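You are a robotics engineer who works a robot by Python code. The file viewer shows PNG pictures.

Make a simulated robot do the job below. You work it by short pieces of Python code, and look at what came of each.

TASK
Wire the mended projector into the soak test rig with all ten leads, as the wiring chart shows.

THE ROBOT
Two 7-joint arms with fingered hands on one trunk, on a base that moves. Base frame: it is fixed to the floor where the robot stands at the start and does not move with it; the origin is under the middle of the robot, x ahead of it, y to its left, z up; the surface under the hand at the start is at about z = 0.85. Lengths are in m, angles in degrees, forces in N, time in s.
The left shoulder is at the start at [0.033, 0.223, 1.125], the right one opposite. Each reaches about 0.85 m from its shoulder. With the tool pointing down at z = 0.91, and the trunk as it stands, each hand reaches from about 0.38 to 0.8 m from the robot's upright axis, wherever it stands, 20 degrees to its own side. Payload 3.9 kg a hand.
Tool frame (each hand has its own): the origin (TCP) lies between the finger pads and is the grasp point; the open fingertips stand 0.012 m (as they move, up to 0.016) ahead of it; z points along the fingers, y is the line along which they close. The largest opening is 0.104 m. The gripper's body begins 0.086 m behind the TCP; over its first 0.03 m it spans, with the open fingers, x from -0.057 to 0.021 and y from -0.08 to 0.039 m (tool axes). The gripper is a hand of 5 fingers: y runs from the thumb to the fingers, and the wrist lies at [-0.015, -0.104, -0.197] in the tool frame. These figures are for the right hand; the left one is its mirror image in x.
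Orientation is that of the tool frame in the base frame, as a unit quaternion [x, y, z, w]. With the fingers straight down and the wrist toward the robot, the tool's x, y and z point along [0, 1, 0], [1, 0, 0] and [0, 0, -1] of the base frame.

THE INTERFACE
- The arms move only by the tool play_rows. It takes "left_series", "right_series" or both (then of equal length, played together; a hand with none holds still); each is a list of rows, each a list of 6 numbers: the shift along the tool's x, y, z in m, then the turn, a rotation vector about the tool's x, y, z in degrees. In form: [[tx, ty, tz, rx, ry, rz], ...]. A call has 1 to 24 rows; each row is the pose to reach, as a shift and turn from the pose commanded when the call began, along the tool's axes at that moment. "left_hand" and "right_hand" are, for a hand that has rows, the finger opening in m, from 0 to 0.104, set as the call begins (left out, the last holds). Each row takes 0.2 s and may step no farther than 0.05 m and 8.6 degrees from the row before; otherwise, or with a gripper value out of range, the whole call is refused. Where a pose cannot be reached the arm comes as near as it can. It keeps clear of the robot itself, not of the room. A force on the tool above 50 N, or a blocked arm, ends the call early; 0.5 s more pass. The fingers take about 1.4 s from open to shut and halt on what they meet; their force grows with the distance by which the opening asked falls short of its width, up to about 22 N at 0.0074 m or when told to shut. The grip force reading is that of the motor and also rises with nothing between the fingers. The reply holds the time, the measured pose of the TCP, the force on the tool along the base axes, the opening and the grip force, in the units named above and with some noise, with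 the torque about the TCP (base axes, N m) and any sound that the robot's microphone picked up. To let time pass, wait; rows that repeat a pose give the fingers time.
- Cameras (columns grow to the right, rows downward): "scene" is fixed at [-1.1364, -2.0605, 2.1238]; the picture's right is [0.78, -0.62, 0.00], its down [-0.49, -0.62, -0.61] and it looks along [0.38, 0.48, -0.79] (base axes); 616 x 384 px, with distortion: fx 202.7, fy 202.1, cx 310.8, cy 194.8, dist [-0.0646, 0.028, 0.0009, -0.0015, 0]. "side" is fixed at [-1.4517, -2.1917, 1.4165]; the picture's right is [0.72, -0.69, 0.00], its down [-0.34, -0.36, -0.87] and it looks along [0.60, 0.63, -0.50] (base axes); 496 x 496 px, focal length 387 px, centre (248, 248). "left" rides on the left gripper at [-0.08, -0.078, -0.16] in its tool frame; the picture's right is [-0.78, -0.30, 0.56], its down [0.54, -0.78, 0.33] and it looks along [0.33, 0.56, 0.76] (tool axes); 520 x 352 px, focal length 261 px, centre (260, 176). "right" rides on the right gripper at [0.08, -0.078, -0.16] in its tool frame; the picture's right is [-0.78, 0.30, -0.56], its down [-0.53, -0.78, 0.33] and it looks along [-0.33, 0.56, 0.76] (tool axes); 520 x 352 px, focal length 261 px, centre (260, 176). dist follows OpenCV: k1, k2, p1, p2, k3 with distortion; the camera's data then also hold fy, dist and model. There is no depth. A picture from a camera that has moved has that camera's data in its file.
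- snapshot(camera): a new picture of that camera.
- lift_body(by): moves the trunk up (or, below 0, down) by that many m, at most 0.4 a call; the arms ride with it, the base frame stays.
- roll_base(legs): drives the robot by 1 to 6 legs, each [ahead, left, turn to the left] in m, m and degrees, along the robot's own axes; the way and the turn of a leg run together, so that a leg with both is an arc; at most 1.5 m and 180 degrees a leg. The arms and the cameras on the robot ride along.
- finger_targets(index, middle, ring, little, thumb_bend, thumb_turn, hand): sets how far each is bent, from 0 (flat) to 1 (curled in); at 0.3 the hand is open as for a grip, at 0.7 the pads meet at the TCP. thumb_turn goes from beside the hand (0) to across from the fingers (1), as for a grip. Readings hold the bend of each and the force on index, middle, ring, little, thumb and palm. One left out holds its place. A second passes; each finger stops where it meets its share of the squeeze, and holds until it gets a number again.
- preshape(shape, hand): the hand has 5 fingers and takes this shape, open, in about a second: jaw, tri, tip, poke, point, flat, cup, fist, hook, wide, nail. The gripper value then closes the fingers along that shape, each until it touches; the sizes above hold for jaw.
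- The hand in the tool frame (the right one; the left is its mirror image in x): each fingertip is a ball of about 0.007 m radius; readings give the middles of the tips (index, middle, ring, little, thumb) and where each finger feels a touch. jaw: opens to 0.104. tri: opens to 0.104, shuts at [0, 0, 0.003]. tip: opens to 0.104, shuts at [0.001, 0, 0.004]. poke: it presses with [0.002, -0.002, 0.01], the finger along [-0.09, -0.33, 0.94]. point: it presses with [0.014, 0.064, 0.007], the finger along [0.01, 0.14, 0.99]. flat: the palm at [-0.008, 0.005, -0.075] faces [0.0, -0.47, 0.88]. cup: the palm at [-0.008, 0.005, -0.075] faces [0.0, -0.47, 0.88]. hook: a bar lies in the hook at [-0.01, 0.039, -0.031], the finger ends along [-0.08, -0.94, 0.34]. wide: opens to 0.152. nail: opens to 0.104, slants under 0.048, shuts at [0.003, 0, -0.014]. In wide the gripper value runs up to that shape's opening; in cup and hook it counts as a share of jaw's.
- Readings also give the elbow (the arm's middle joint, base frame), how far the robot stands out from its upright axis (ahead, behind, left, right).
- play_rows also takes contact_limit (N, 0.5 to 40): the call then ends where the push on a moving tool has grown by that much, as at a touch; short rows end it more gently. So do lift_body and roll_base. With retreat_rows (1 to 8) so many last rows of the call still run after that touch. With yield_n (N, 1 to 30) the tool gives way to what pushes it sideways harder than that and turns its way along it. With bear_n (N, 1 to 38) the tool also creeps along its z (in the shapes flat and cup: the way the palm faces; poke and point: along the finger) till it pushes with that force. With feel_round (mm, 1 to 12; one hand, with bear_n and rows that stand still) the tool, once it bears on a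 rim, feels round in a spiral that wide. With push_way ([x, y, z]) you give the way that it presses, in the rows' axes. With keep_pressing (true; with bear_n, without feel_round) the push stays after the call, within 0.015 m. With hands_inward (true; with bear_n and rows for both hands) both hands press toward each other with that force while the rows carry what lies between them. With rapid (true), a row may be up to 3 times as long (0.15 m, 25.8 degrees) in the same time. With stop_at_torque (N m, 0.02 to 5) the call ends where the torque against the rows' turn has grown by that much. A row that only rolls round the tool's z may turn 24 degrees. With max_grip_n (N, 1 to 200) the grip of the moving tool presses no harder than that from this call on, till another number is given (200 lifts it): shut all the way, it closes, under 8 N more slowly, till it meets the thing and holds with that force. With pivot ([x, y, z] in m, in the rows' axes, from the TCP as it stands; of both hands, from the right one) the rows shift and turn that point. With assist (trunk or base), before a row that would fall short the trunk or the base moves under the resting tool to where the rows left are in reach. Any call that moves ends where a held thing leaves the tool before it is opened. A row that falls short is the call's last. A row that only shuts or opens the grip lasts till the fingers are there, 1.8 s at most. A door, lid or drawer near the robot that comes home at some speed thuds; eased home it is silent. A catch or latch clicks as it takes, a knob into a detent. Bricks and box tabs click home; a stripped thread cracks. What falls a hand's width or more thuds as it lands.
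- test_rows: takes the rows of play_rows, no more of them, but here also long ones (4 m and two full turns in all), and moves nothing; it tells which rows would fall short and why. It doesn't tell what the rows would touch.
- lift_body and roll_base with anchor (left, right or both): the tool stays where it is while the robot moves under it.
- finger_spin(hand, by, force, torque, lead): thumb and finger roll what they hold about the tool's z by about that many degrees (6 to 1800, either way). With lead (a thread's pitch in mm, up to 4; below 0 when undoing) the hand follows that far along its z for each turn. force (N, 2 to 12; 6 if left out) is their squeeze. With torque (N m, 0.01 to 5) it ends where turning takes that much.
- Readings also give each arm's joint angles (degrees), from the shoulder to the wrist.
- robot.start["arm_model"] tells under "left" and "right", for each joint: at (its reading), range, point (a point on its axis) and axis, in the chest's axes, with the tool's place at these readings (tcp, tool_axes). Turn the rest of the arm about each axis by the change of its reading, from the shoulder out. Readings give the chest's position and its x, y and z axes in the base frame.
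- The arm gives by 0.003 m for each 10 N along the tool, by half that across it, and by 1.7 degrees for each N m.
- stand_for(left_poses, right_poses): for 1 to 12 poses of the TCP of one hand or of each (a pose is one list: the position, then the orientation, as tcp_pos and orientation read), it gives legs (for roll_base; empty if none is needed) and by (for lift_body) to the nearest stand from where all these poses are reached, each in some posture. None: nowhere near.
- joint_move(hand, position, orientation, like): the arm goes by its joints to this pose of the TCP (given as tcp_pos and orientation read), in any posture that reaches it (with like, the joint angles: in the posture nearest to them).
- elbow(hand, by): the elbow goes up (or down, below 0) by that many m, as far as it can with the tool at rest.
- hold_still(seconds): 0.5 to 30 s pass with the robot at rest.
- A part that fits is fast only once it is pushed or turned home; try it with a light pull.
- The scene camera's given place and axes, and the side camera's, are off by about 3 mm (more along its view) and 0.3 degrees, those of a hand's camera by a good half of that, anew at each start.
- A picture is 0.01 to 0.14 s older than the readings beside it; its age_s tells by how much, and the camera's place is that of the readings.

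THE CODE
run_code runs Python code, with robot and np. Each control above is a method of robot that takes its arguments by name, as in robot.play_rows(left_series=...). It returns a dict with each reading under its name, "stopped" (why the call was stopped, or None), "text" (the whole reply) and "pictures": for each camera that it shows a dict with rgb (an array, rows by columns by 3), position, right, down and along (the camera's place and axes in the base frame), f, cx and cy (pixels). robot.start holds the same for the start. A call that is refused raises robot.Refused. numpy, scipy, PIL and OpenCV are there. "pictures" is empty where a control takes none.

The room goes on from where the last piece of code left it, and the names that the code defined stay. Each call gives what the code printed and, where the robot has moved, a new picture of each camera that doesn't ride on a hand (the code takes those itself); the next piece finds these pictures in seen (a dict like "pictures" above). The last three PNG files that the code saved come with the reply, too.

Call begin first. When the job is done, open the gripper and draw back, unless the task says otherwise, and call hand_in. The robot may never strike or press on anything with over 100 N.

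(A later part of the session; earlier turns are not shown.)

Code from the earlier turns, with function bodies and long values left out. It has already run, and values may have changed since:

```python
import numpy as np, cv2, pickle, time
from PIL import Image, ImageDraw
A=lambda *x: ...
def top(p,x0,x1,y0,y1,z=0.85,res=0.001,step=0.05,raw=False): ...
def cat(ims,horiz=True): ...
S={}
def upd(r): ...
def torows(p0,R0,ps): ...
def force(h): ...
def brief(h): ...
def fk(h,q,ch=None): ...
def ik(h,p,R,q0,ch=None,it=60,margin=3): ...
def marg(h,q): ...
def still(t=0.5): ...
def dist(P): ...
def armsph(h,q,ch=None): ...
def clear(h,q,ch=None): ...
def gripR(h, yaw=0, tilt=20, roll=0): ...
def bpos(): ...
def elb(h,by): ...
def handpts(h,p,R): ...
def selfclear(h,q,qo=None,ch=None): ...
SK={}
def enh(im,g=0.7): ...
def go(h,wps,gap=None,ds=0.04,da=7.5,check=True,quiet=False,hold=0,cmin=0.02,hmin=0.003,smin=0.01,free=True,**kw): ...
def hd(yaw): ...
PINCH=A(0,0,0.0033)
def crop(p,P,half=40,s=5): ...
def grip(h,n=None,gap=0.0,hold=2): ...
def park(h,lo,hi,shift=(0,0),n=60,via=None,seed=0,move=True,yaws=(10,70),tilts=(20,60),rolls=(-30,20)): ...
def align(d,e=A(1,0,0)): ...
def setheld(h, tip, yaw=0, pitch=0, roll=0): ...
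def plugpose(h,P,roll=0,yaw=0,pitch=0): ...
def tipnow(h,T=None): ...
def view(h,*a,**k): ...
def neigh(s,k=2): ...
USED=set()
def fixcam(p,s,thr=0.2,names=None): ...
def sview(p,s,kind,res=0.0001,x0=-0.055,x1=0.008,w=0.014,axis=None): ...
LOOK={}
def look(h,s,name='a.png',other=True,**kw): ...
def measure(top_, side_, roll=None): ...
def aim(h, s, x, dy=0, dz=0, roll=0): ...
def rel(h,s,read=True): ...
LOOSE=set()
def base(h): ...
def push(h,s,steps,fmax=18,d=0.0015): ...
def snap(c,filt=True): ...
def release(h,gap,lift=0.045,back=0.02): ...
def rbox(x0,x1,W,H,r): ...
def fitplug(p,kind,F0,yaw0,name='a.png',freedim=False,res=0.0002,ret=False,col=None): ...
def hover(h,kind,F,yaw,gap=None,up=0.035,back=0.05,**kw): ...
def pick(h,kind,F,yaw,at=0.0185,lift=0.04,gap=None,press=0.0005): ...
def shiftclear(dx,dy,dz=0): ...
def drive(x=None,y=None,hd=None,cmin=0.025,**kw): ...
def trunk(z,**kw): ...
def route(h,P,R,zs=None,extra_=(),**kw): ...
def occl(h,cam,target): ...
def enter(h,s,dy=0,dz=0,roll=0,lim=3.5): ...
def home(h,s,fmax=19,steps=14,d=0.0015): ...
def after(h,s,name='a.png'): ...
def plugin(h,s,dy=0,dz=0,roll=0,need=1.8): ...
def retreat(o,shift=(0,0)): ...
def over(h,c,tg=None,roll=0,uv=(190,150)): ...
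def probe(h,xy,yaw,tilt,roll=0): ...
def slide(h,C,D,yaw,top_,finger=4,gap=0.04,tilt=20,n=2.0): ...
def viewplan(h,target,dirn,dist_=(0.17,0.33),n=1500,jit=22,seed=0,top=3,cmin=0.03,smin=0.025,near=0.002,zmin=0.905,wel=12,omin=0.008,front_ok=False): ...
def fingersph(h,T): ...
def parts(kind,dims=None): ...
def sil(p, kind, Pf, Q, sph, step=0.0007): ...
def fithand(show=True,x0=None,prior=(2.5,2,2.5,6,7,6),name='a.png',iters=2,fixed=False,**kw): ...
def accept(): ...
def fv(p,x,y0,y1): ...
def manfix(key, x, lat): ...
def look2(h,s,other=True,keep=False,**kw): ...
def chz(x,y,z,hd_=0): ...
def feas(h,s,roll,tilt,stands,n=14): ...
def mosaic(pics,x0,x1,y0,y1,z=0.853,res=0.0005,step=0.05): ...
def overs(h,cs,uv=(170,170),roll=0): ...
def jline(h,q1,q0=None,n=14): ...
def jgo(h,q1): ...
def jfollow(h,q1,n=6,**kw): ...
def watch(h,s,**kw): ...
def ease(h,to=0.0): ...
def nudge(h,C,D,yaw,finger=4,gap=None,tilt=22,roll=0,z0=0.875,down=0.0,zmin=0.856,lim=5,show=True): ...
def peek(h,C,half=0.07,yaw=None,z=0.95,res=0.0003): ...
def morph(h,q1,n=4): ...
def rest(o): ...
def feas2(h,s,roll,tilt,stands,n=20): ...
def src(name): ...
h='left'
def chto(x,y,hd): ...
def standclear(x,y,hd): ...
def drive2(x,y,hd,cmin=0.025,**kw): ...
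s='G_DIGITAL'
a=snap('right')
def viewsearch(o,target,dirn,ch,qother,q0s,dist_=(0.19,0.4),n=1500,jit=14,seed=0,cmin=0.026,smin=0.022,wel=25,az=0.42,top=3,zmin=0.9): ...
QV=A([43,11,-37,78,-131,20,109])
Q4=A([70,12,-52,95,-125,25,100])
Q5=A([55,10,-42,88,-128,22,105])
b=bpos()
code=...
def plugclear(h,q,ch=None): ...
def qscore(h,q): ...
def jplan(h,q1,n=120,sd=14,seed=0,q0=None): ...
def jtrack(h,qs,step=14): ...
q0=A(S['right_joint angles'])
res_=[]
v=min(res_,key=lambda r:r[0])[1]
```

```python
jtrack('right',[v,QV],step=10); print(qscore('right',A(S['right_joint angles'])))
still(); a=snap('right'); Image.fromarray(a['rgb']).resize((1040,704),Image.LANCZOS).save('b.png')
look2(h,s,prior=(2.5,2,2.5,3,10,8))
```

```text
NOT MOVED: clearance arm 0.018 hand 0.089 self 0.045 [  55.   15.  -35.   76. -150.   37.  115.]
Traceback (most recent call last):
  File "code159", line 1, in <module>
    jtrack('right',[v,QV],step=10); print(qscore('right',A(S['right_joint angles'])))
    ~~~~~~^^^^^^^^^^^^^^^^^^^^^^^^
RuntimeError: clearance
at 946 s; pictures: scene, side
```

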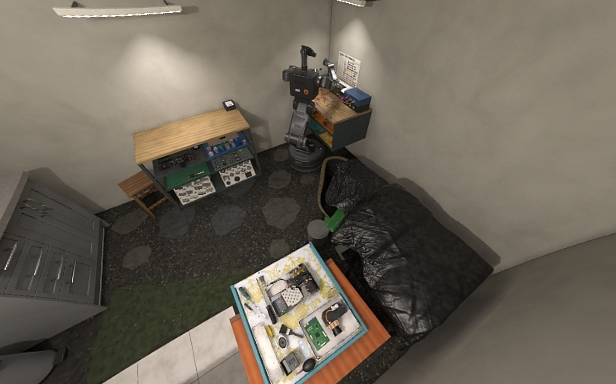

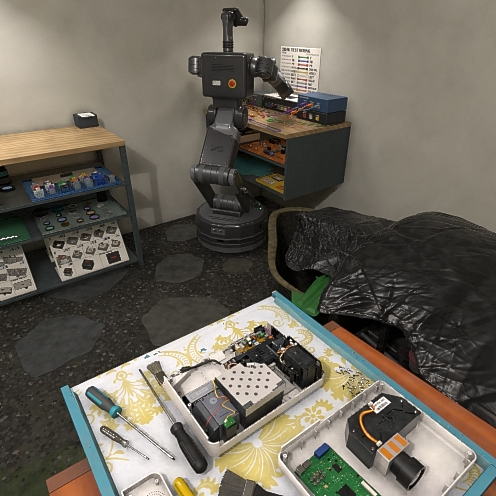

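```python
brief('right'); q=A(S['right_joint angles']); print(clear('right',q),S['right_elbow'],fk('right',q)[2][3], fk('right',v)[2][3])
code='''
def elbto(h,qref):
    # swivel the elbow toward where qref has it (model-based height change)
    q=A(S[h+'_joint angles']); p,R,pts,_=fk(h,q); q2,e=ik(h,p,R,A(qref)); dz=fk(h,q2)[2][3][2]-pts[3][2]
    if e<1e-3 and abs(dz)>0.005: upd(robot.elbow(hand=h,by=float(dz)))
def jtrack(h,qs,step=14):
    for q1 in qs:
        q0=A(S[h+'_joint angles']); n=int(np.ceil(np.abs(A(q1)-q0).max()/step))
        for t in np.linspace(0,1,n+1)[1:]:
            q=q0+(A(q1)-q0)*t; p,R,pts,_=fk(h,q); go(h,(p,R),quiet=True); elbto(h,q)
    brief(h)
'''
open('lib46.py','w').write(code); exec(compile(code,'lib46.py','exec'))
elb('right',-0.02); print(clear('right',A(S['right_joint angles'])))
```

```text
right tcp [0.8388 0.1863 1.1438] F [-0.9  0.3  0. ] gap 0.0047 gf 0.2 ff [0.1, 0.0, 0.0, 0.0, 0.0, 0.0] elb [ 0.66 -0.27  1.04] q [59.5, 12.6, -38.6, 82.3, -142.4, 33.9, 109.2] stop: None
0.027332321915458063 [0.6247, -0.3503, 1.0361] [ 0.663  -0.2683  1.0345] [ 0.6386 -0.2697  0.9987]
right tcp [0.8367 0.1854 1.1443] F [-0.3  0.1 -0.5] gap 0.0047 gf 0.0 ff [0.1, 0.0, 0.0, 0.1, 0.0, 0.0] elb [ 0.64 -0.25  1.02] q [55.8, 7.3, -30.2, 82.2, -142.3, 38.1, 99.8] stop: None
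0.05164988664720585
at 947 s; pictures: scene, side
```

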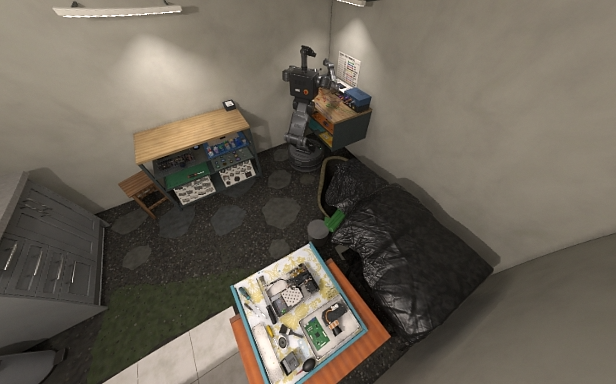

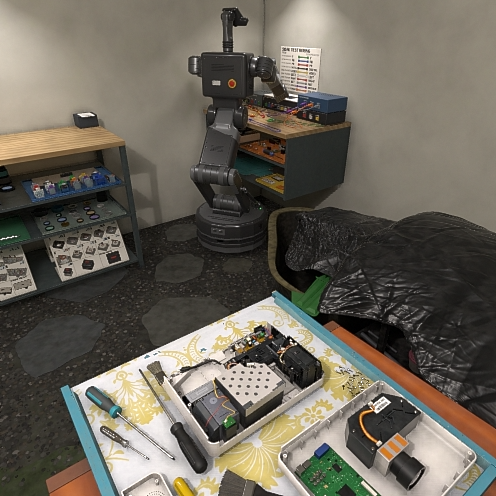

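```python
jtrack('right',[v,QV],step=8); print(qscore('right',A(S['right_joint angles'])))
still(); a=snap('right'); Image.fromarray(a['rgb']).resize((1040,704),Image.LANCZOS).save('b.png')
look2(h,s,prior=(2.5,2,2.5,3,10,8))
```

```text
right tcp [0.8072 0.1828 0.9843] F [ 0.3 -1.   0.2] gap 0.0047 gf 0.0 ff [0.0, 0.1, 0.0, 0.1, 0.1, 0.0] elb [ 0.61 -0.29  0.96] q [42.9, 10.8, -36.9, 78.0, -130.5, 19.9, 108.3] stop: None
0.032021587749992704
  no fix left
  fix right [-2.5 -0.4 -0.6] ['PR', 'PB', 'Y']
  fit [-0.3 -0.9  0.  -2.4 -8.1  1.4] tip [-13.   -0.8  -2.9] yaw 1.2 pitch -8.2 roll -2.4
at 954 s; pictures: scene, side, b.png, a.png
```

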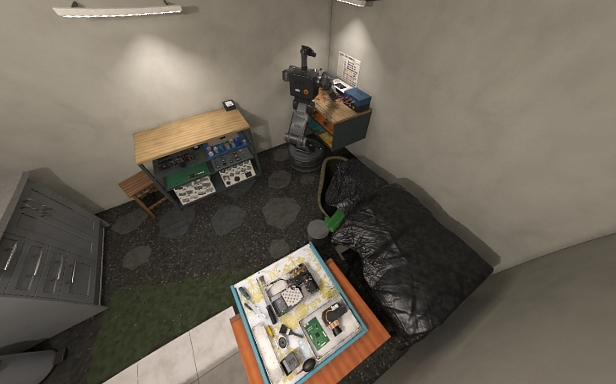

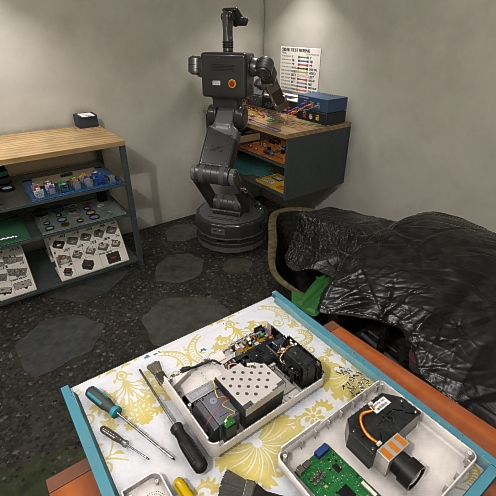

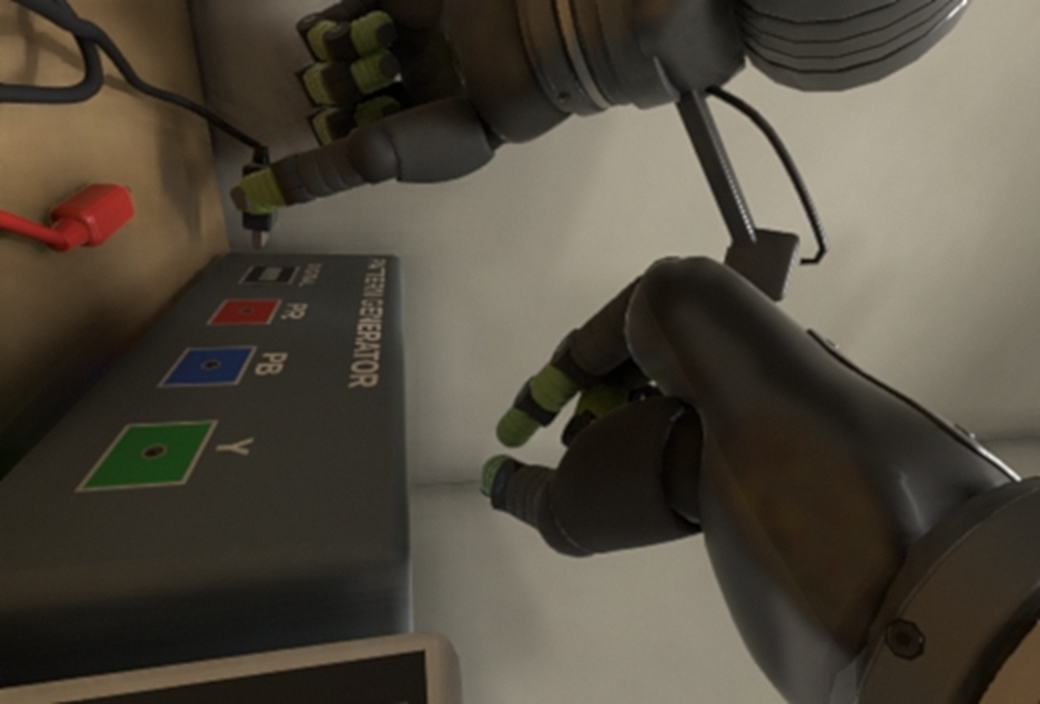

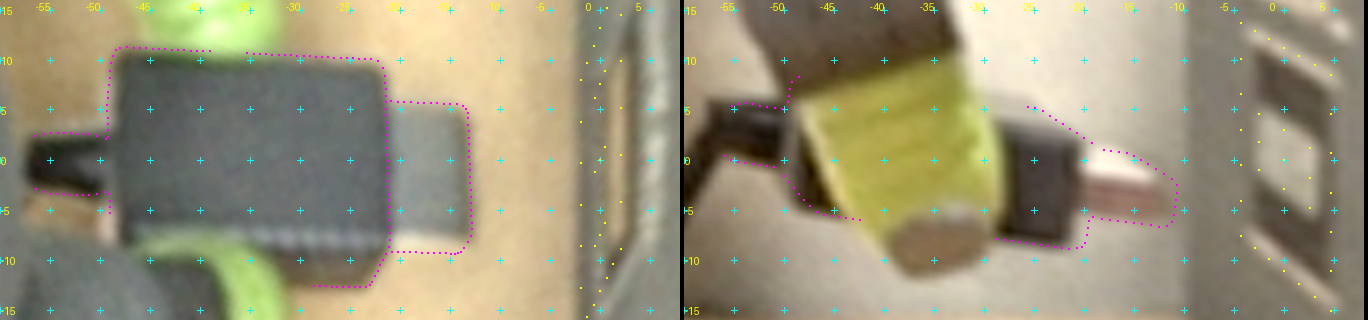

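```python
manfix('b',1.8,0.3); fithand(prior=(3,2,2.5,3,10,8),name='b.png'); accept()
go(h,aim(h,s,-6),ds=0.003,da=3,contact_limit=3,hmin=-0.003); look2(h,s,keep=True,prior=(2,1.5,2,3,6,5))
```

```text
fit [-0.1 -1.4  1.  -0.9 -8.2  1.7] tip [-14.6  -1.4  -2.3] yaw 1.5 pitch -8.3 roll -0.9
  in grip [27.4 -0.8 -8.4] off [-1.6 -0.2 -0.2]
left tcp [0.7426 0.2931 0.8872] F [ 0.  -0.1  0. ] gap 0.0155 gf 10.0 ff [9.0, 0.0, 0.1, 0.0, 9.0, 0.0] elb [0.33 0.24 1.12] q [78.8, 22.2, -95.9, 70.3, -147.9, 64.7, -48.0] stop: None
  no fix left
  fit [-0.1 -0.1  0.2 -0.9 -0.3 -0.1] tip [-6.  -0.2 -0.1] yaw -0.1 pitch -0.4 roll -1.0
at 956 s; pictures: scene, side, b.png, a.png
```

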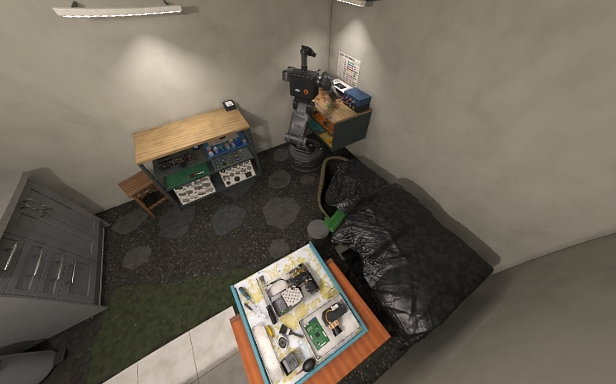

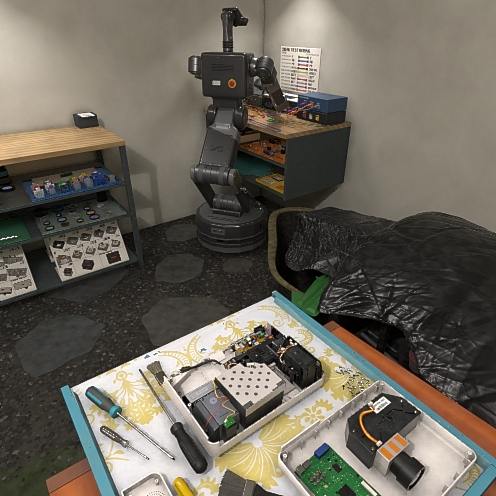

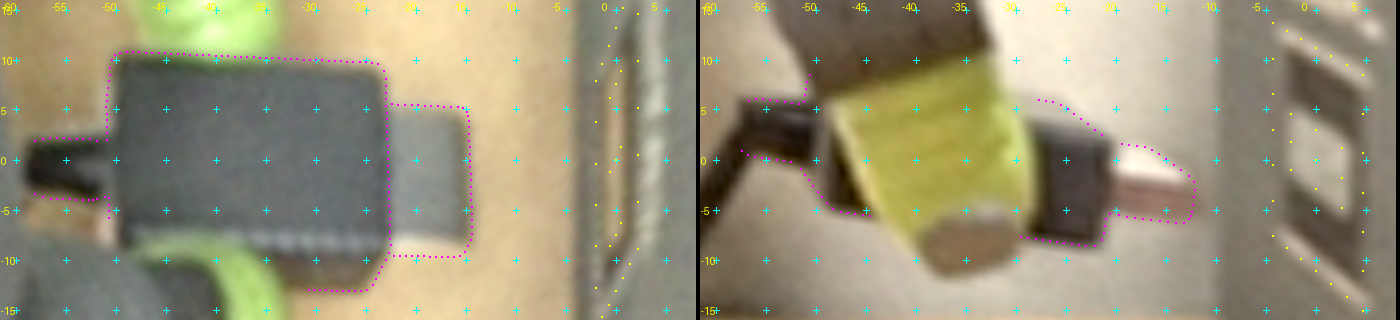

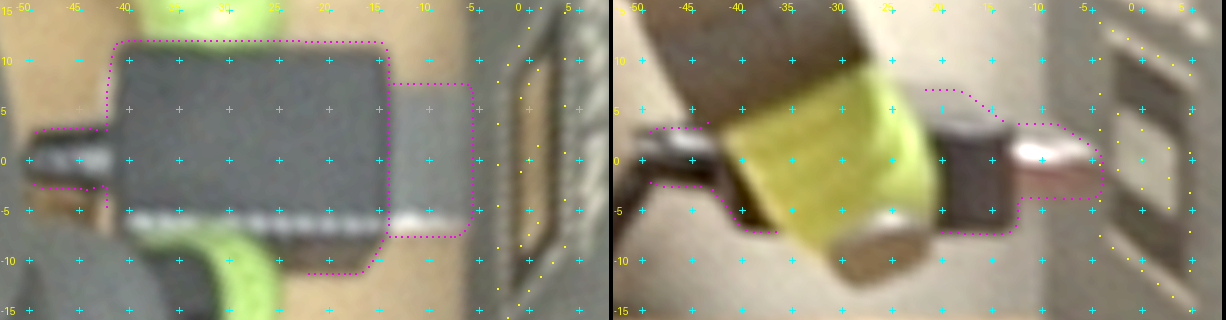

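```python
manfix('b',0.5,0.55); fithand(prior=(2,1.5,1.5,2,3,3),show=False); accept()
x=enter(h,s,0,0,0,lim=3); look(h,s)
```

```text
fit [-0.2 -0.3  0.7 -0.6 -0.3  0.1] tip [-6.5 -0.8  0.2] yaw 0.0 pitch -0.4 roll -0.7
  in grip [27.3 -1.1 -7.8] off [-2.  -0.6 -0.6]
  >> stopped in row 7 (left hand): the force on the tool changed by as much as was asked; the commanded pose now lies on the row's line, as far along as the tool got
left tcp [0.7493 0.2944 0.8873] F [-1.4 -0.4  0.4] gap 0.0159 gf 13.0 ff [12.1, 0.0, 0.1, 0.0, 12.2, 0.0] elb [0.34 0.24 1.12] q [78.7, 20.7, -96.1, 67.9, -148.6, 63.9, -48.1] stop: stopped in row 7 (left hand): the force on the tool changed by as much as was asked; the commanded pose now lies on the row's line, as far along as the tool got
entered [ 1.   0.6 -0.1] [-0.6 -0.5 -1.4]
  no fix left
  fix right [-2.3 -0.  -0.9] ['PB', 'Y']
  predicted tip [4.  0.5 0.5] dir [1.    0.002 0.002]
at 959 s; pictures: scene, side, a.png
```

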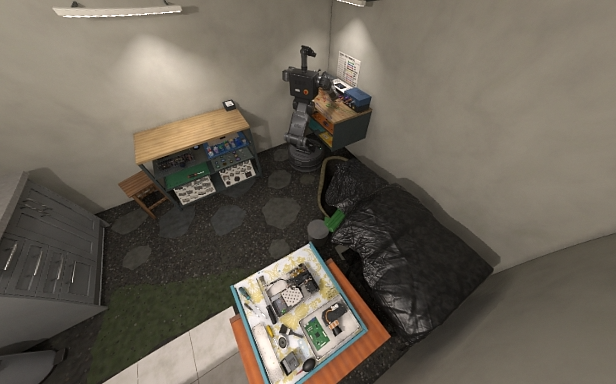

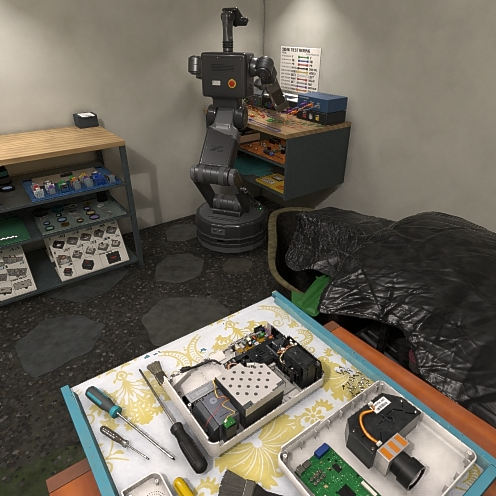

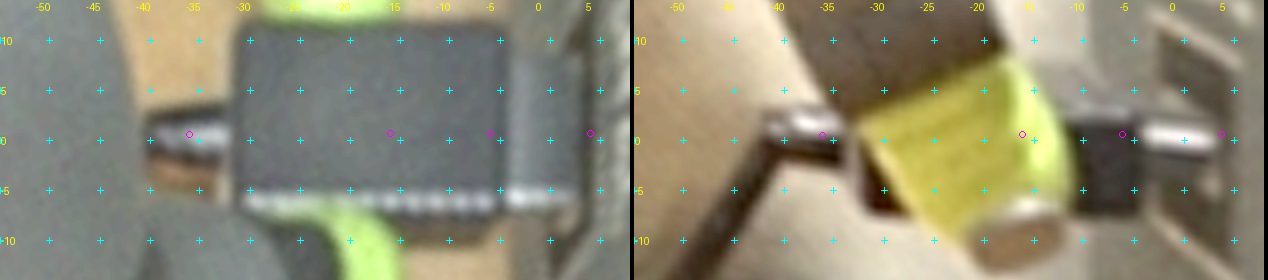

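```python
code='''
def home(h,s,fmax=19,steps=14,d=0.0015,guard=True):
    LOOSE.add(h); got=False
    for i in range(steps):
        P,R=base(h)
        r=go(h,(P+A(d,0,0),R),check=False,free=False,quiet=True,hold=2)
        F=force(h); print(i,'read',rel(h,s),'F',F.round(1),'gf',S[h+'_gripper_force'])
        if got: break
        if 'heard' in r['text']: got=True; continue
        if -F[0]>fmax or r['stopped']: break
        if guard and i==3 and -F[0]<5: print('force not building'); break
    return got
'''
open('lib47.py','w').write(code); exec(compile(code,'lib47.py','exec'))
got=home(h,s); look(h,s)
```

```text
0 read [2.5 0.6 0.6] F [-2.8 -0.1  0. ] gf 21.8
1 read [2.8 1.2 0.5] F [-5.7 -1.  -0.4] gf 22.5
2 read [4.  1.4 0.1] F [-8.5 -2.   0.6] gf 21.6
3 read [ 3.7  1.  -0.5] F [-9.9 -1.6  0.4] gf 21.9
4 read [4.5 1.8 0.8] F [-11.5  -1.5   2. ] gf 22.2
5 read [6.  0.6 0.3] F [-12.9  -2.5   1. ] gf 21.8
6 read [ 6.5  1.  -0.6] F [-14.6  -1.7   1.4] gf 21.9
  >> heard: snap
7 read [10.3  0.6  0.1] F [-12.1  -2.7  -0.8] gf 21.4
8 read [10.5  0.4 -0. ] F [-13.   -2.7   0.3] gf 21.9
  no fix left
  fix right [-2.7  0.4 -0.8] ['Y']
  predicted tip [13.3  0.7  1.4] dir [ 1.     0.004 -0.003]
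at 966 s; pictures: scene, side, a.png
```

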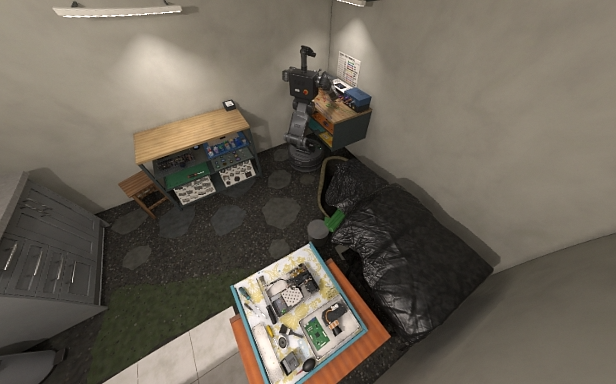

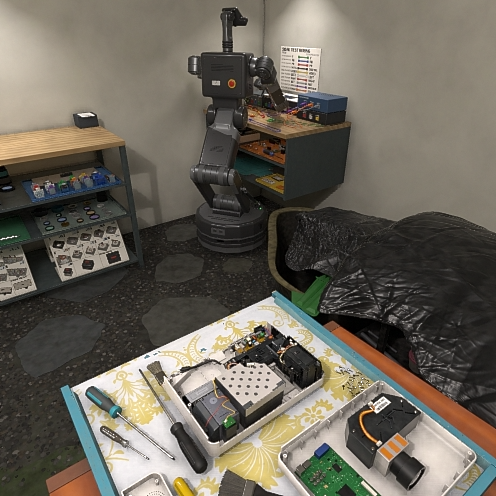

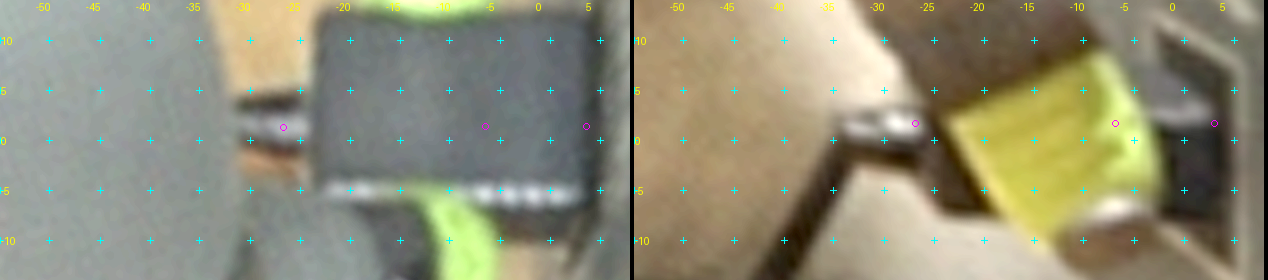

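```python
USED.add(s); release(h,0.0235,lift=0.04,back=0.015); after(h,s); print(selfclear(h,A(S['left_joint angles'])),clear(h,A(S['left_joint angles'])))
b=snap('left'); Image.fromarray(b['rgb']).resize((1040,704),Image.LANCZOS).save('b.png')
```

```text
eased [ 0.3 -1.6 -3.5]
left tcp [0.7561 0.2941 0.8884] F [-0.1 -0.4 -0.5] gap 0.0249 gf 0.0 ff [0.0, 0.0, 0.0, 0.1, 0.2, 0.0] elb [0.35 0.23 1.12] q [78.8, 19.7, -95.9, 66.2, -148.3, 63.4, -48.7] stop: None
left tcp [0.7419 0.294  0.9278] F [ 0.6 -0.1  0. ] gap 0.0249 gf 0.1 ff [0.0, 0.1, 0.1, 0.0, 0.0, 0.0] elb [0.33 0.25 1.14] q [82.3, 23.8, -94.8, 74.1, -146.0, 68.1, -49.6] stop: None
  fix right [-1.7  0.2 -1.4] ['Y']
0.048901423275562475 0.03242850999670932
at 974 s; pictures: scene, side, a.png, b.png
```

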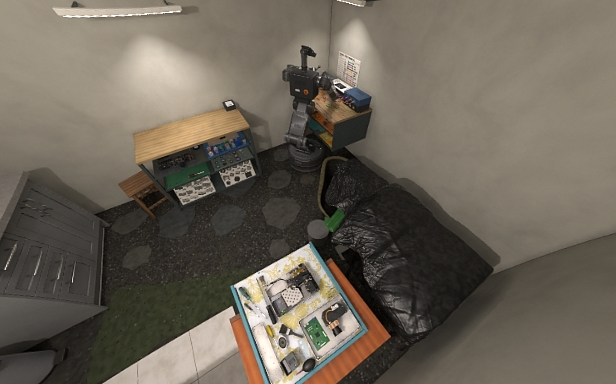

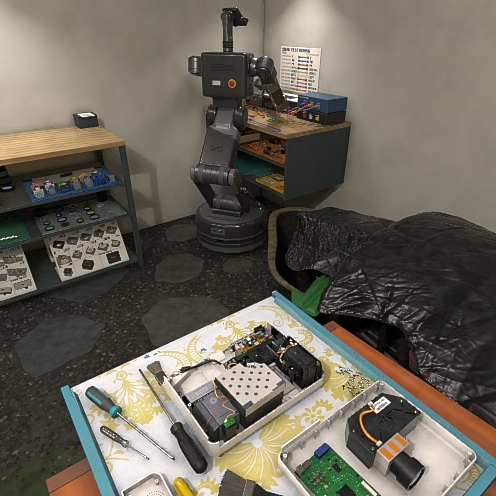

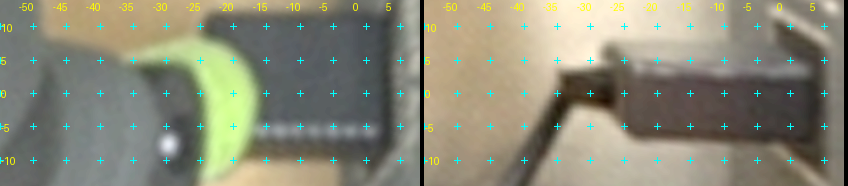

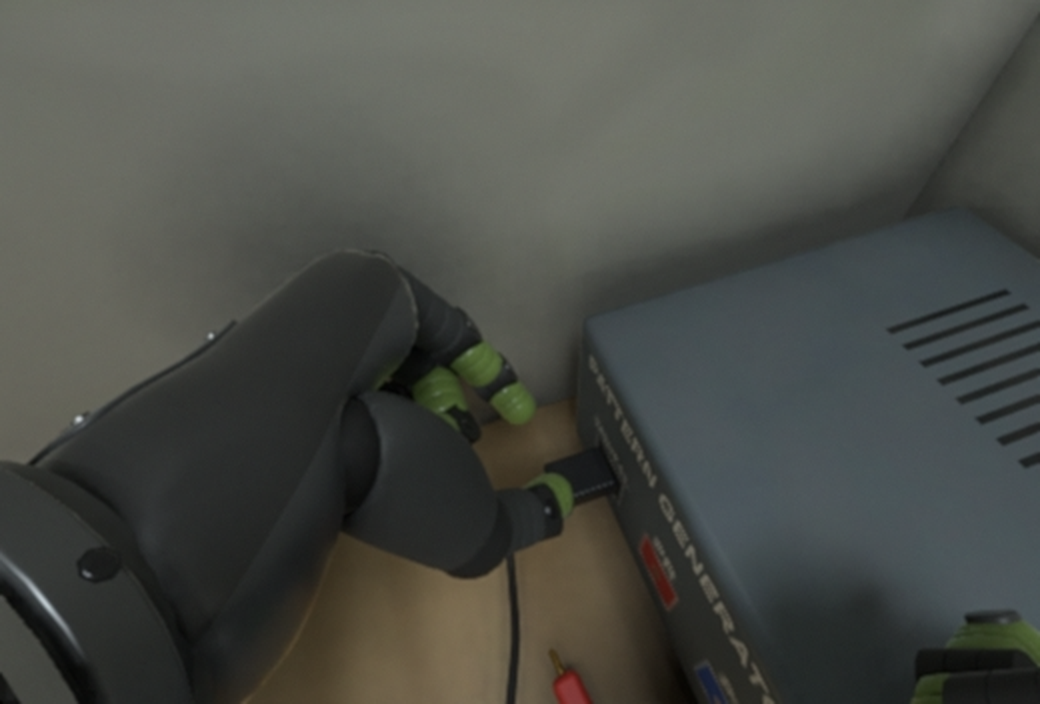

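```python
VP,VR=base('right'); VP=VP.copy(); VR=VR.copy()
for d in (A(0,-0.09,0.03),A(-0.02,-0.09,0.04),A(0.0,-0.07,0.05)):
    try: go('right',(VP+d,VR),ds=0.02); break
    except RuntimeError as e: print(e)
print(plugclear('right',A(S['right_joint angles'])),clear('right',A(S['right_joint angles'])))
go(h,[(A(0.72,0.25,0.935),gripR(h,0,24)),(A(0.655,0.205,0.935),gripR(h,15,24))],ds=0.02); still(); b=snap(h)
enh(top(b,0.6,0.78,0.1,0.33,z=0.856,res=0.00025,step=0.02),0.8).save('a.png')
for yw in (30,45,60,80):
    R=gripR(h,yw,24); q,e=ik(h,A(0.73,0.21,0.8625),R,A(S['left_joint angles'])); print(yw,round(e,4),q.round(0),marg(h,q).round(0),'%.3f %.3f'%(clear(h,q),selfclear(h,q)))
```

```text
right tcp [0.8082 0.094  1.0136] F [ 0.3 -0.3  0. ] gap 0.0047 gf 0.0 ff [0.1, 0.0, 0.0, 0.1, 0.1, 0.0] elb [ 0.62 -0.37  0.95] q [35.3, 22.1, -30.1, 96.9, -129.7, 27.8, 113.0] stop: None
-0.022158503184200914 0.03224236679731035
left tcp [0.6543 0.2048 0.9351] F [0.4 1.3 0.5] gap 0.0246 gf 0.1 ff [0.0, 0.0, 0.0, 0.0, 0.0, 0.0] elb [0.34 0.25 1.15] q [84.5, 21.7, -95.5, 93.1, -136.9, 100.3, -30.3] stop: None
30 0.0 [  77.   -1.  -96.   51. -138.   93.  -30.] 22.0 0.034 -0.026
45 0.0001 [  76.  -12.  -94.   28. -136.   96.  -27.] 11.0 0.019 -0.042
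60 0.0535 [  77.  -13.  -93.   25. -132.  102.  -17.] 10.0 0.035 -0.040
80 0.0728 [  78.  -11.  -90.   25. -127.  111.   -2.] 4.0 0.056 -0.025
at 978 s; pictures: scene, side, a.png
```

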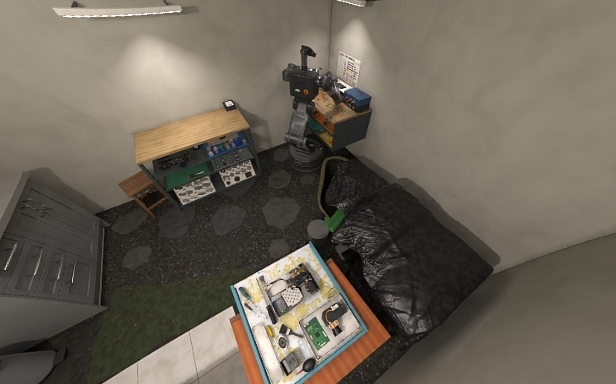

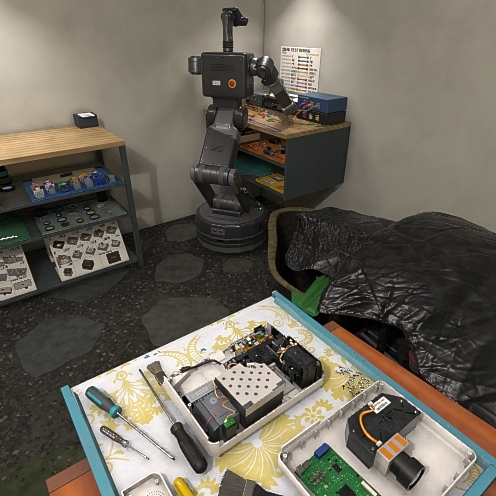

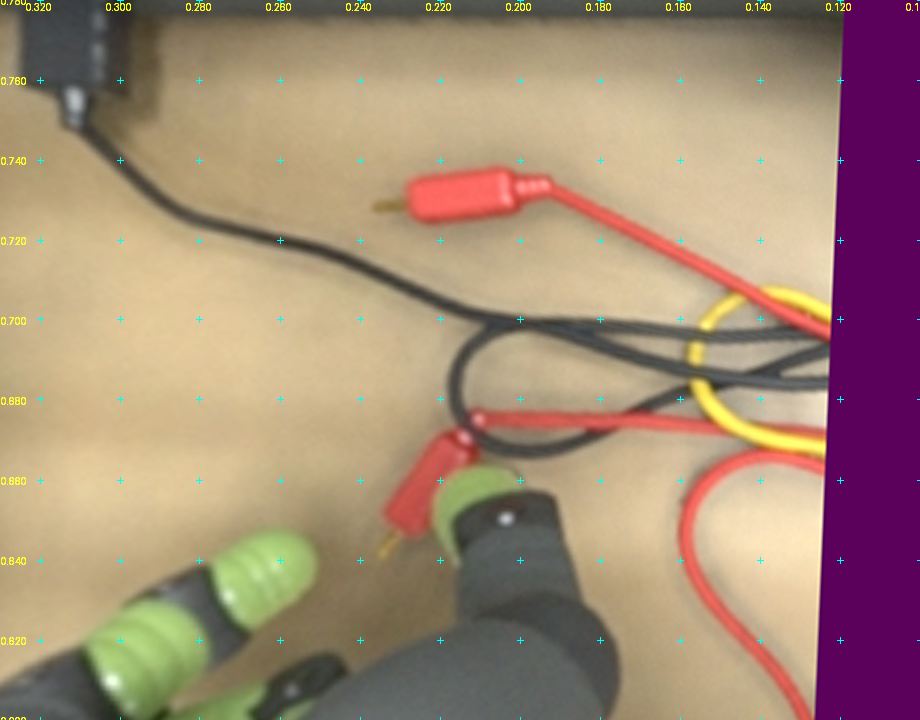

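```python
code='''
def armplug(h,q,ch=None):
    P,r=armsph(h,q,ch); P=P[:-2]; r=r[:-2]
    Q=np.array([SK[n]+A(-x,0,dz) for n in USED for x,dz in ((0.01,0),(0.03,0),(0.045,-0.01))])
    return (np.linalg.norm(P[:,None]-Q[None],axis=2)-r[:,None]).min()-0.008
def clear(h,q,ch=None):
    P,r=armsph(h,q,ch); return min((dist(P)-r).min(),armplug(h,q,ch)+0.003)
'''
open('lib48.py','w').write(code); exec(compile(code,'lib48.py','exec'))
print(armplug('right',A(S['right_joint angles'])))
P_,R_=base('right'); go('right',(P_+A(0.03,0.04,0.05),R_),ds=0.02); q=A(S['right_joint angles']); print(plugclear('right',q),clear('right',q),selfclear('right',q))
v2,sc=jplan('right',Q4,sd=7)
```

```text
0.006936693461674422
right tcp [0.8384 0.1329 1.0648] F [ 0.6 -0.1 -0.6] gap 0.0047 gf 0.1 ff [0.1, 0.0, 0.0, 0.1, 0.0, 0.1] elb [ 0.64 -0.32  0.98] q [46.6, 17.9, -31.2, 87.7, -127.6, 31.3, 112.9] stop: None
0.020536678519573658 0.024279732319651665 0.04145210816543789
  via [  58.   15.  -42.   91. -126.   28.  106.] score -0.008 cap -0.009
at 979 s; pictures: scene, side
```

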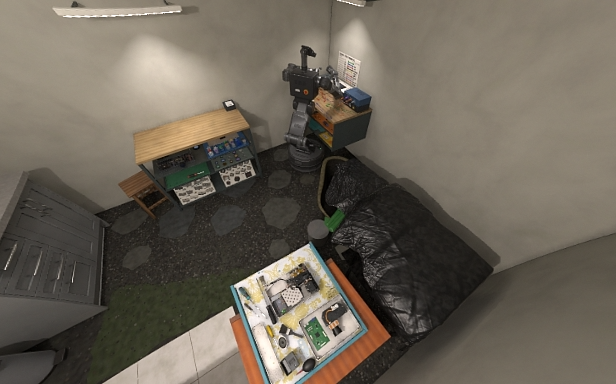

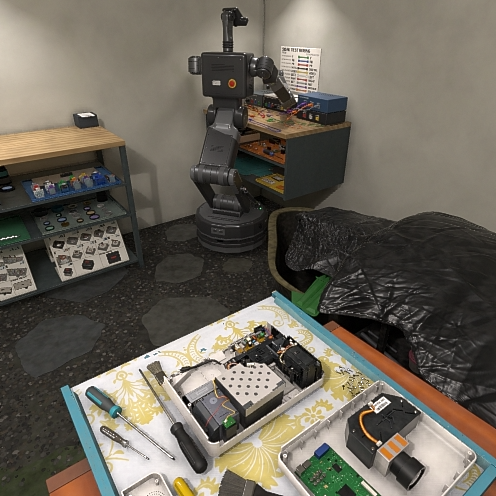

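```python
qL=A(S['left_joint angles']); qs_=[qL]+[ik('left',A(x,y,z),gripR('left',yw,24),qL)[0] for x,y,z,yw in ((0.74,0.205,0.8625,25),(0.72,0.24,0.92,0),(0.74,0.2,0.92,30))]
for q in ([75,14,-35,85,-128,30,108],[85,15,-40,85,-128,30,108],[80,15,-25,80,-128,30,108],[70,10,-20,85,-128,30,108],[90,20,-45,80,-128,30,108]):
    q=A(q); print(q,fk('right',q)[0].round(2),'%.3f'%qscore('right',q),np.round([selfclear('right',q,x) for x in qs_],3),np.round([qscore('right',A(S['right_joint angles'])*(1-t)+q*t) for t in (.2,.4,.6,.8)],3))
```

```text
[  75.   14.  -35.   85. -128.   30.  108.] [0.8  0.17 1.37] 0.071 [0.116 0.142 0.136 0.084] [0.012 0.01  0.022 0.044]
[  85.   15.  -40.   85. -128.   30.  108.] [0.76 0.16 1.44] 0.117 [0.164 0.196 0.18  0.143] [0.008 0.014 0.041 0.078]
[  80.   15.  -25.   80. -128.   30.  108.] [0.86 0.1  1.46] 0.093 [0.206 0.229 0.226 0.17 ] [0.009 0.01  0.03  0.059]
[  70.   10.  -20.   85. -128.   30.  108.] [0.84 0.12 1.4 ] 0.063 [0.148 0.169 0.169 0.11 ] [0.016 0.015 0.024 0.041]
[  90.   20.  -45.   80. -128.   30.  108.] [0.82 0.14 1.45] 0.135 [0.194 0.222 0.215 0.163] [0.004 0.014 0.048 0.09 ]
at 979 s; pictures: none, as the robot has not moved
```

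```python
QP=A([76,12,-30,84,-128,30,108]); best_=[]
for sd in range(4):
    v2,sc=jplan('right',QP,sd=5,seed=sd,n=80); best_.append((np.abs(v2-A(S['right_joint angles'])).max()+np.abs(v2-QP).max()-sc*2000,v2))
v2=min(best_,key=lambda r:r[0])[1]; print(v2)
jtrack('right',[v2,QP],step=7)
```

```text
via [  75.  -10.  -23.   79. -120.   20.  106.] score 0.025 cap 0.024
  via [  56.    7.  -27.   90. -141.   19.  101.] score 0.024 cap 0.024
  via [  56.    7.  -33.   75. -130.   48.  104.] score 0.025 cap 0.024
  via [  65.   -4.   -9.   83. -127.   27.   97.] score 0.025 cap 0.024
[  56.4645    6.6519  -27.1762   90.056  -140.9895   18.6302  101.4766]
right tcp [0.8034 0.1507 1.4044] F [-0.6 -0.6  1. ] gap 0.0047 gf 0.1 ff [0.2, 0.0, 0.0, 0.1, 0.0, 0.1] elb [ 0.69 -0.25  1.12] q [76.0, 12.2, -30.0, 84.5, -128.0, 30.2, 108.5] stop: None
at 985 s; pictures: scene, side
```

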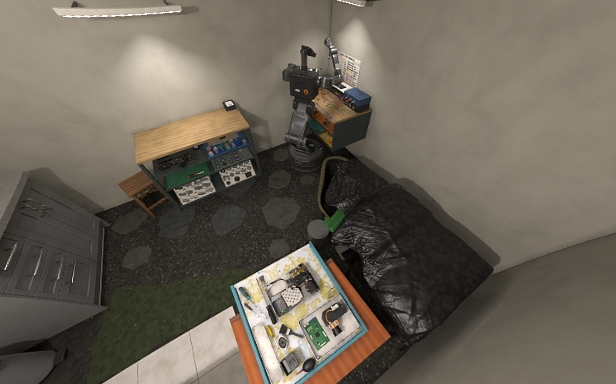

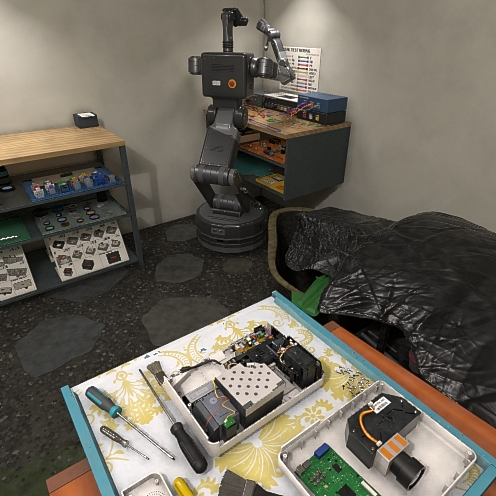

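```python
h='left'
piv=A(0.733,0.203); arc=[piv+0.0245*A(np.cos(np.radians(a)),np.sin(np.radians(a))) for a in (133,120,105,90,75,62)]
im=nudge(h,arc[0],[a-arc[0] for a in arc[1:]],0,finger=4,gap=0.02,tilt=24,roll=-9); im.save('b.png')
go(h,(A(0.70,0.20,0.90),gripR(h,10,24)),ds=0.015); still(); b=snap(h)
enh(top(b,0.68,0.78,0.15,0.27,z=0.857,res=0.0002,step=0.01),0.8).save('a.png')
```

```text
>> stopped in row 19 (left hand): the force on the tool changed by as much as was asked; the commanded pose now lies on the row's line, as far along as the tool got
left tcp [0.7147 0.2365 0.866 ] F [-0.6  0.7  1.3] gap 0.02 gf 0.1 ff [0.1, 0.0, 0.1, 0.1, 2.0, 0.1] elb [0.36 0.22 1.13] q [80.4, 16.1, -104.4, 76.5, -148.7, 80.6, -41.7] stop: stopped in row 19 (left hand): the force on the tool changed by as much as was asked; the commanded pose now lies on the row's line, as far along as the tool got
finger at [0.7165 0.22   0.8604]
left tcp [0.6999 0.2013 0.8989] F [0.5 0.5 0.8] gap 0.0211 gf 0.0 ff [0.1, 0.0, 0.0, 0.1, 0.1, 0.0] elb [0.37 0.22 1.14] q [82.3, 15.6, -97.9, 81.5, -139.1, 91.2, -35.4] stop: None
at 1000 s; pictures: scene, side, b.png, a.png
```

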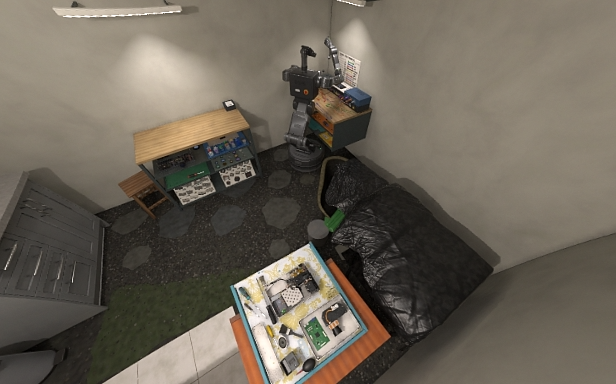

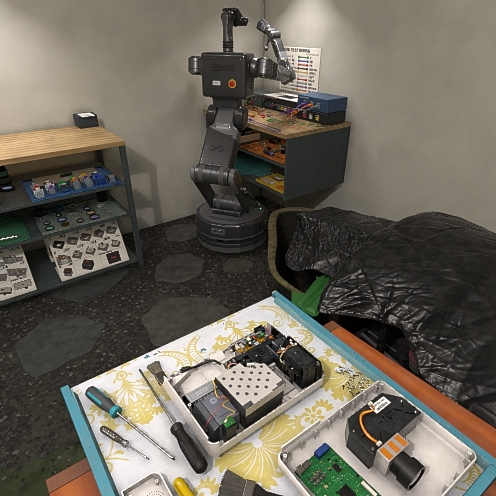

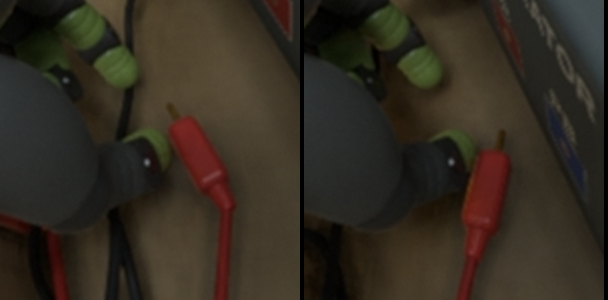

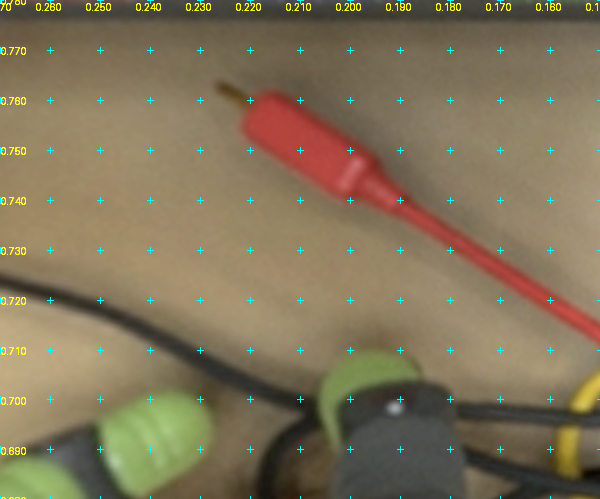

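```python
F,yaw,im=fitplug(b,'rca',A(0.758,0.219),58,freedim=True,name='b.png')
G=A(F[0],F[1],0.8625)-hd(yaw)*0.0175
for yw in (35,40,45,50):
    R=gripR(h,yw,24); q,e=ik(h,G,R,A(S['left_joint angles'])); hp,r=handpts(h,G,R); print(yw,round(e,4),q.round(0),marg(h,q).round(0),'%.3f %.3f'%(clear(h,q),selfclear(h,q)),(dist(hp)-r)[2:].min().round(4), robot.test_rows(left_series=torows(*base(h),[(G,R)]))['text'][:60])
```

```text
plug front [0.7581 0.2187 0.8565] yaw 56.2 score 173 [ 2.1 -1.4]
35 0.0 [  77.   -9.  -95.   35. -137.   92.  -31.] 14.0 0.011 0.158 0.0117 every row is in reach
left fingertips at the last pose, as n
40 0.0 [  77.  -15.  -95.   25. -136.   92.  -32.] 8.0 0.006 0.155 0.0086 every row is in reach
left fingertips at the last pose, as n
45 0.0045 [  76.  -20.  -90.   13. -140.   91.  -33.] 3.0 0.005 0.151 0.0055 every row is in reach
left fingertips at the last pose, as n
50 0.021 [  76.  -20.  -95.    5. -134.   91.  -32.] 3.0 0.025 0.158 0.0024 left hand would fall short: row 1 (row 1: the arm is stretch
at 1000 s; pictures: scene, side, b.png
```

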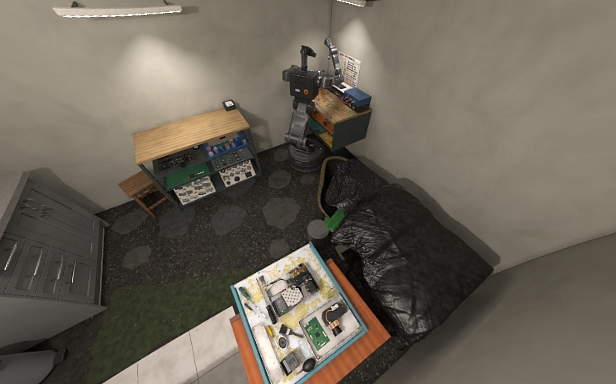

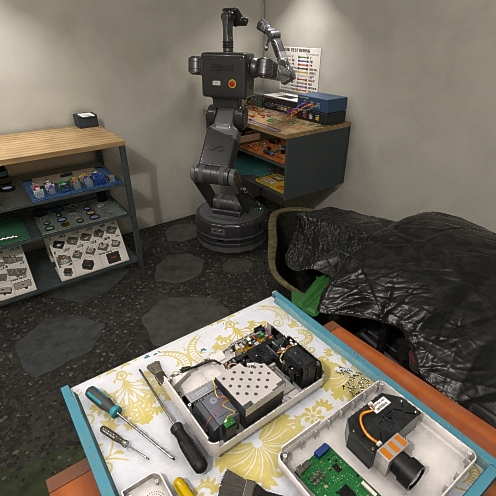

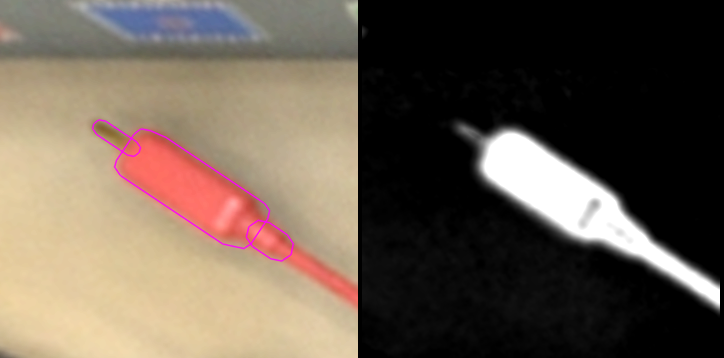

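```python
R=gripR(h,32,29); G=A(F[0],F[1],0)-hd(yaw)*0.0165-R@PINCH; G[2]=0.8625
go(h,[(G+A(-0.01,0,0.035),R),(G+A(0,0,0.02),R),(G+A(0,0,0.005),R)],ds=0.01,gap=0.022,contact_limit=4,cmin=0.008,quiet=True); still(); c0=snap(h)
go(h,(G-A(0,0,0.004),R),ds=0.001,contact_limit=2,check=False,quiet=True); P=base(h)[0]; print(P)
go(h,(P+A(0,0,0.0007),None),check=False,quiet=True); grip(h,6); grip(h,22); c1=snap(h)
go(h,[(P+A(-0.003,0,0.008),R),(A(0.732,0.207,0.875),gripR(h,5,24))],ds=0.004,da=4,cmin=0.008); still(); c2=snap(h)
cat([crop(c,c['T'][0]+A(0.006,0.003,0),36,4) for c in (c0,c1,c2)]).save('a.png')
enh(top(c2,0.70,0.78,0.17,0.25,z=0.869,res=0.0002,step=0.01),0.8).save('b.png')
```

```text
>> stopped in row 9 (left hand): the force on the tool changed by as much as was asked; the commanded pose now lies on the row's line, as far along as the tool got
left tcp [0.7471 0.2036 0.8631] F [ 0.1  0.2 -0.4] gap 0.023 gf 0.1 ff [0.1, 0.0, 0.0, 0.0, 0.8, 0.0] elb [0.42 0.13 1.11] q [76.9, -3.5, -97.2, 48.0, -139.9, 92.0, -24.8] stop: stopped in row 9 (left hand): the force on the tool changed by as much as was asked; the commanded pose now lies on the row's line, as far along as the tool got
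[0.7471 0.2036 0.8631]
left tcp [0.7476 0.2022 0.8635] F [-0.4 -0.5  0. ] gap 0.0107 gf 6.2 ff [5.0, 0.0, 0.1, 0.0, 5.2, 0.0] elb [0.42 0.13 1.11] q [77.0, -3.4, -97.2, 48.1, -139.9, 92.1, -24.8] stop: None
left tcp [0.7477 0.2021 0.8636] F [-0.3 -0.1  0.7] gap 0.008 gf 22.1 ff [19.3, 0.0, 0.1, 0.1, 19.7, 0.1] elb [0.42 0.13 1.11] q [77.0, -3.5, -97.2, 48.1, -139.9, 92.1, -24.7] stop: None
left tcp [0.7304 0.2072 0.8744] F [-0.1 -0.6  0.4] gap 0.008 gf 21.9 ff [19.6, 0.0, 0.0, 0.0, 20.1, 0.0] elb [0.38 0.21 1.13] q [81.2, 12.3, -100.4, 72.1, -140.0, 81.5, -40.6] stop: None
at 1013 s; pictures: scene, side, a.png, b.png
```

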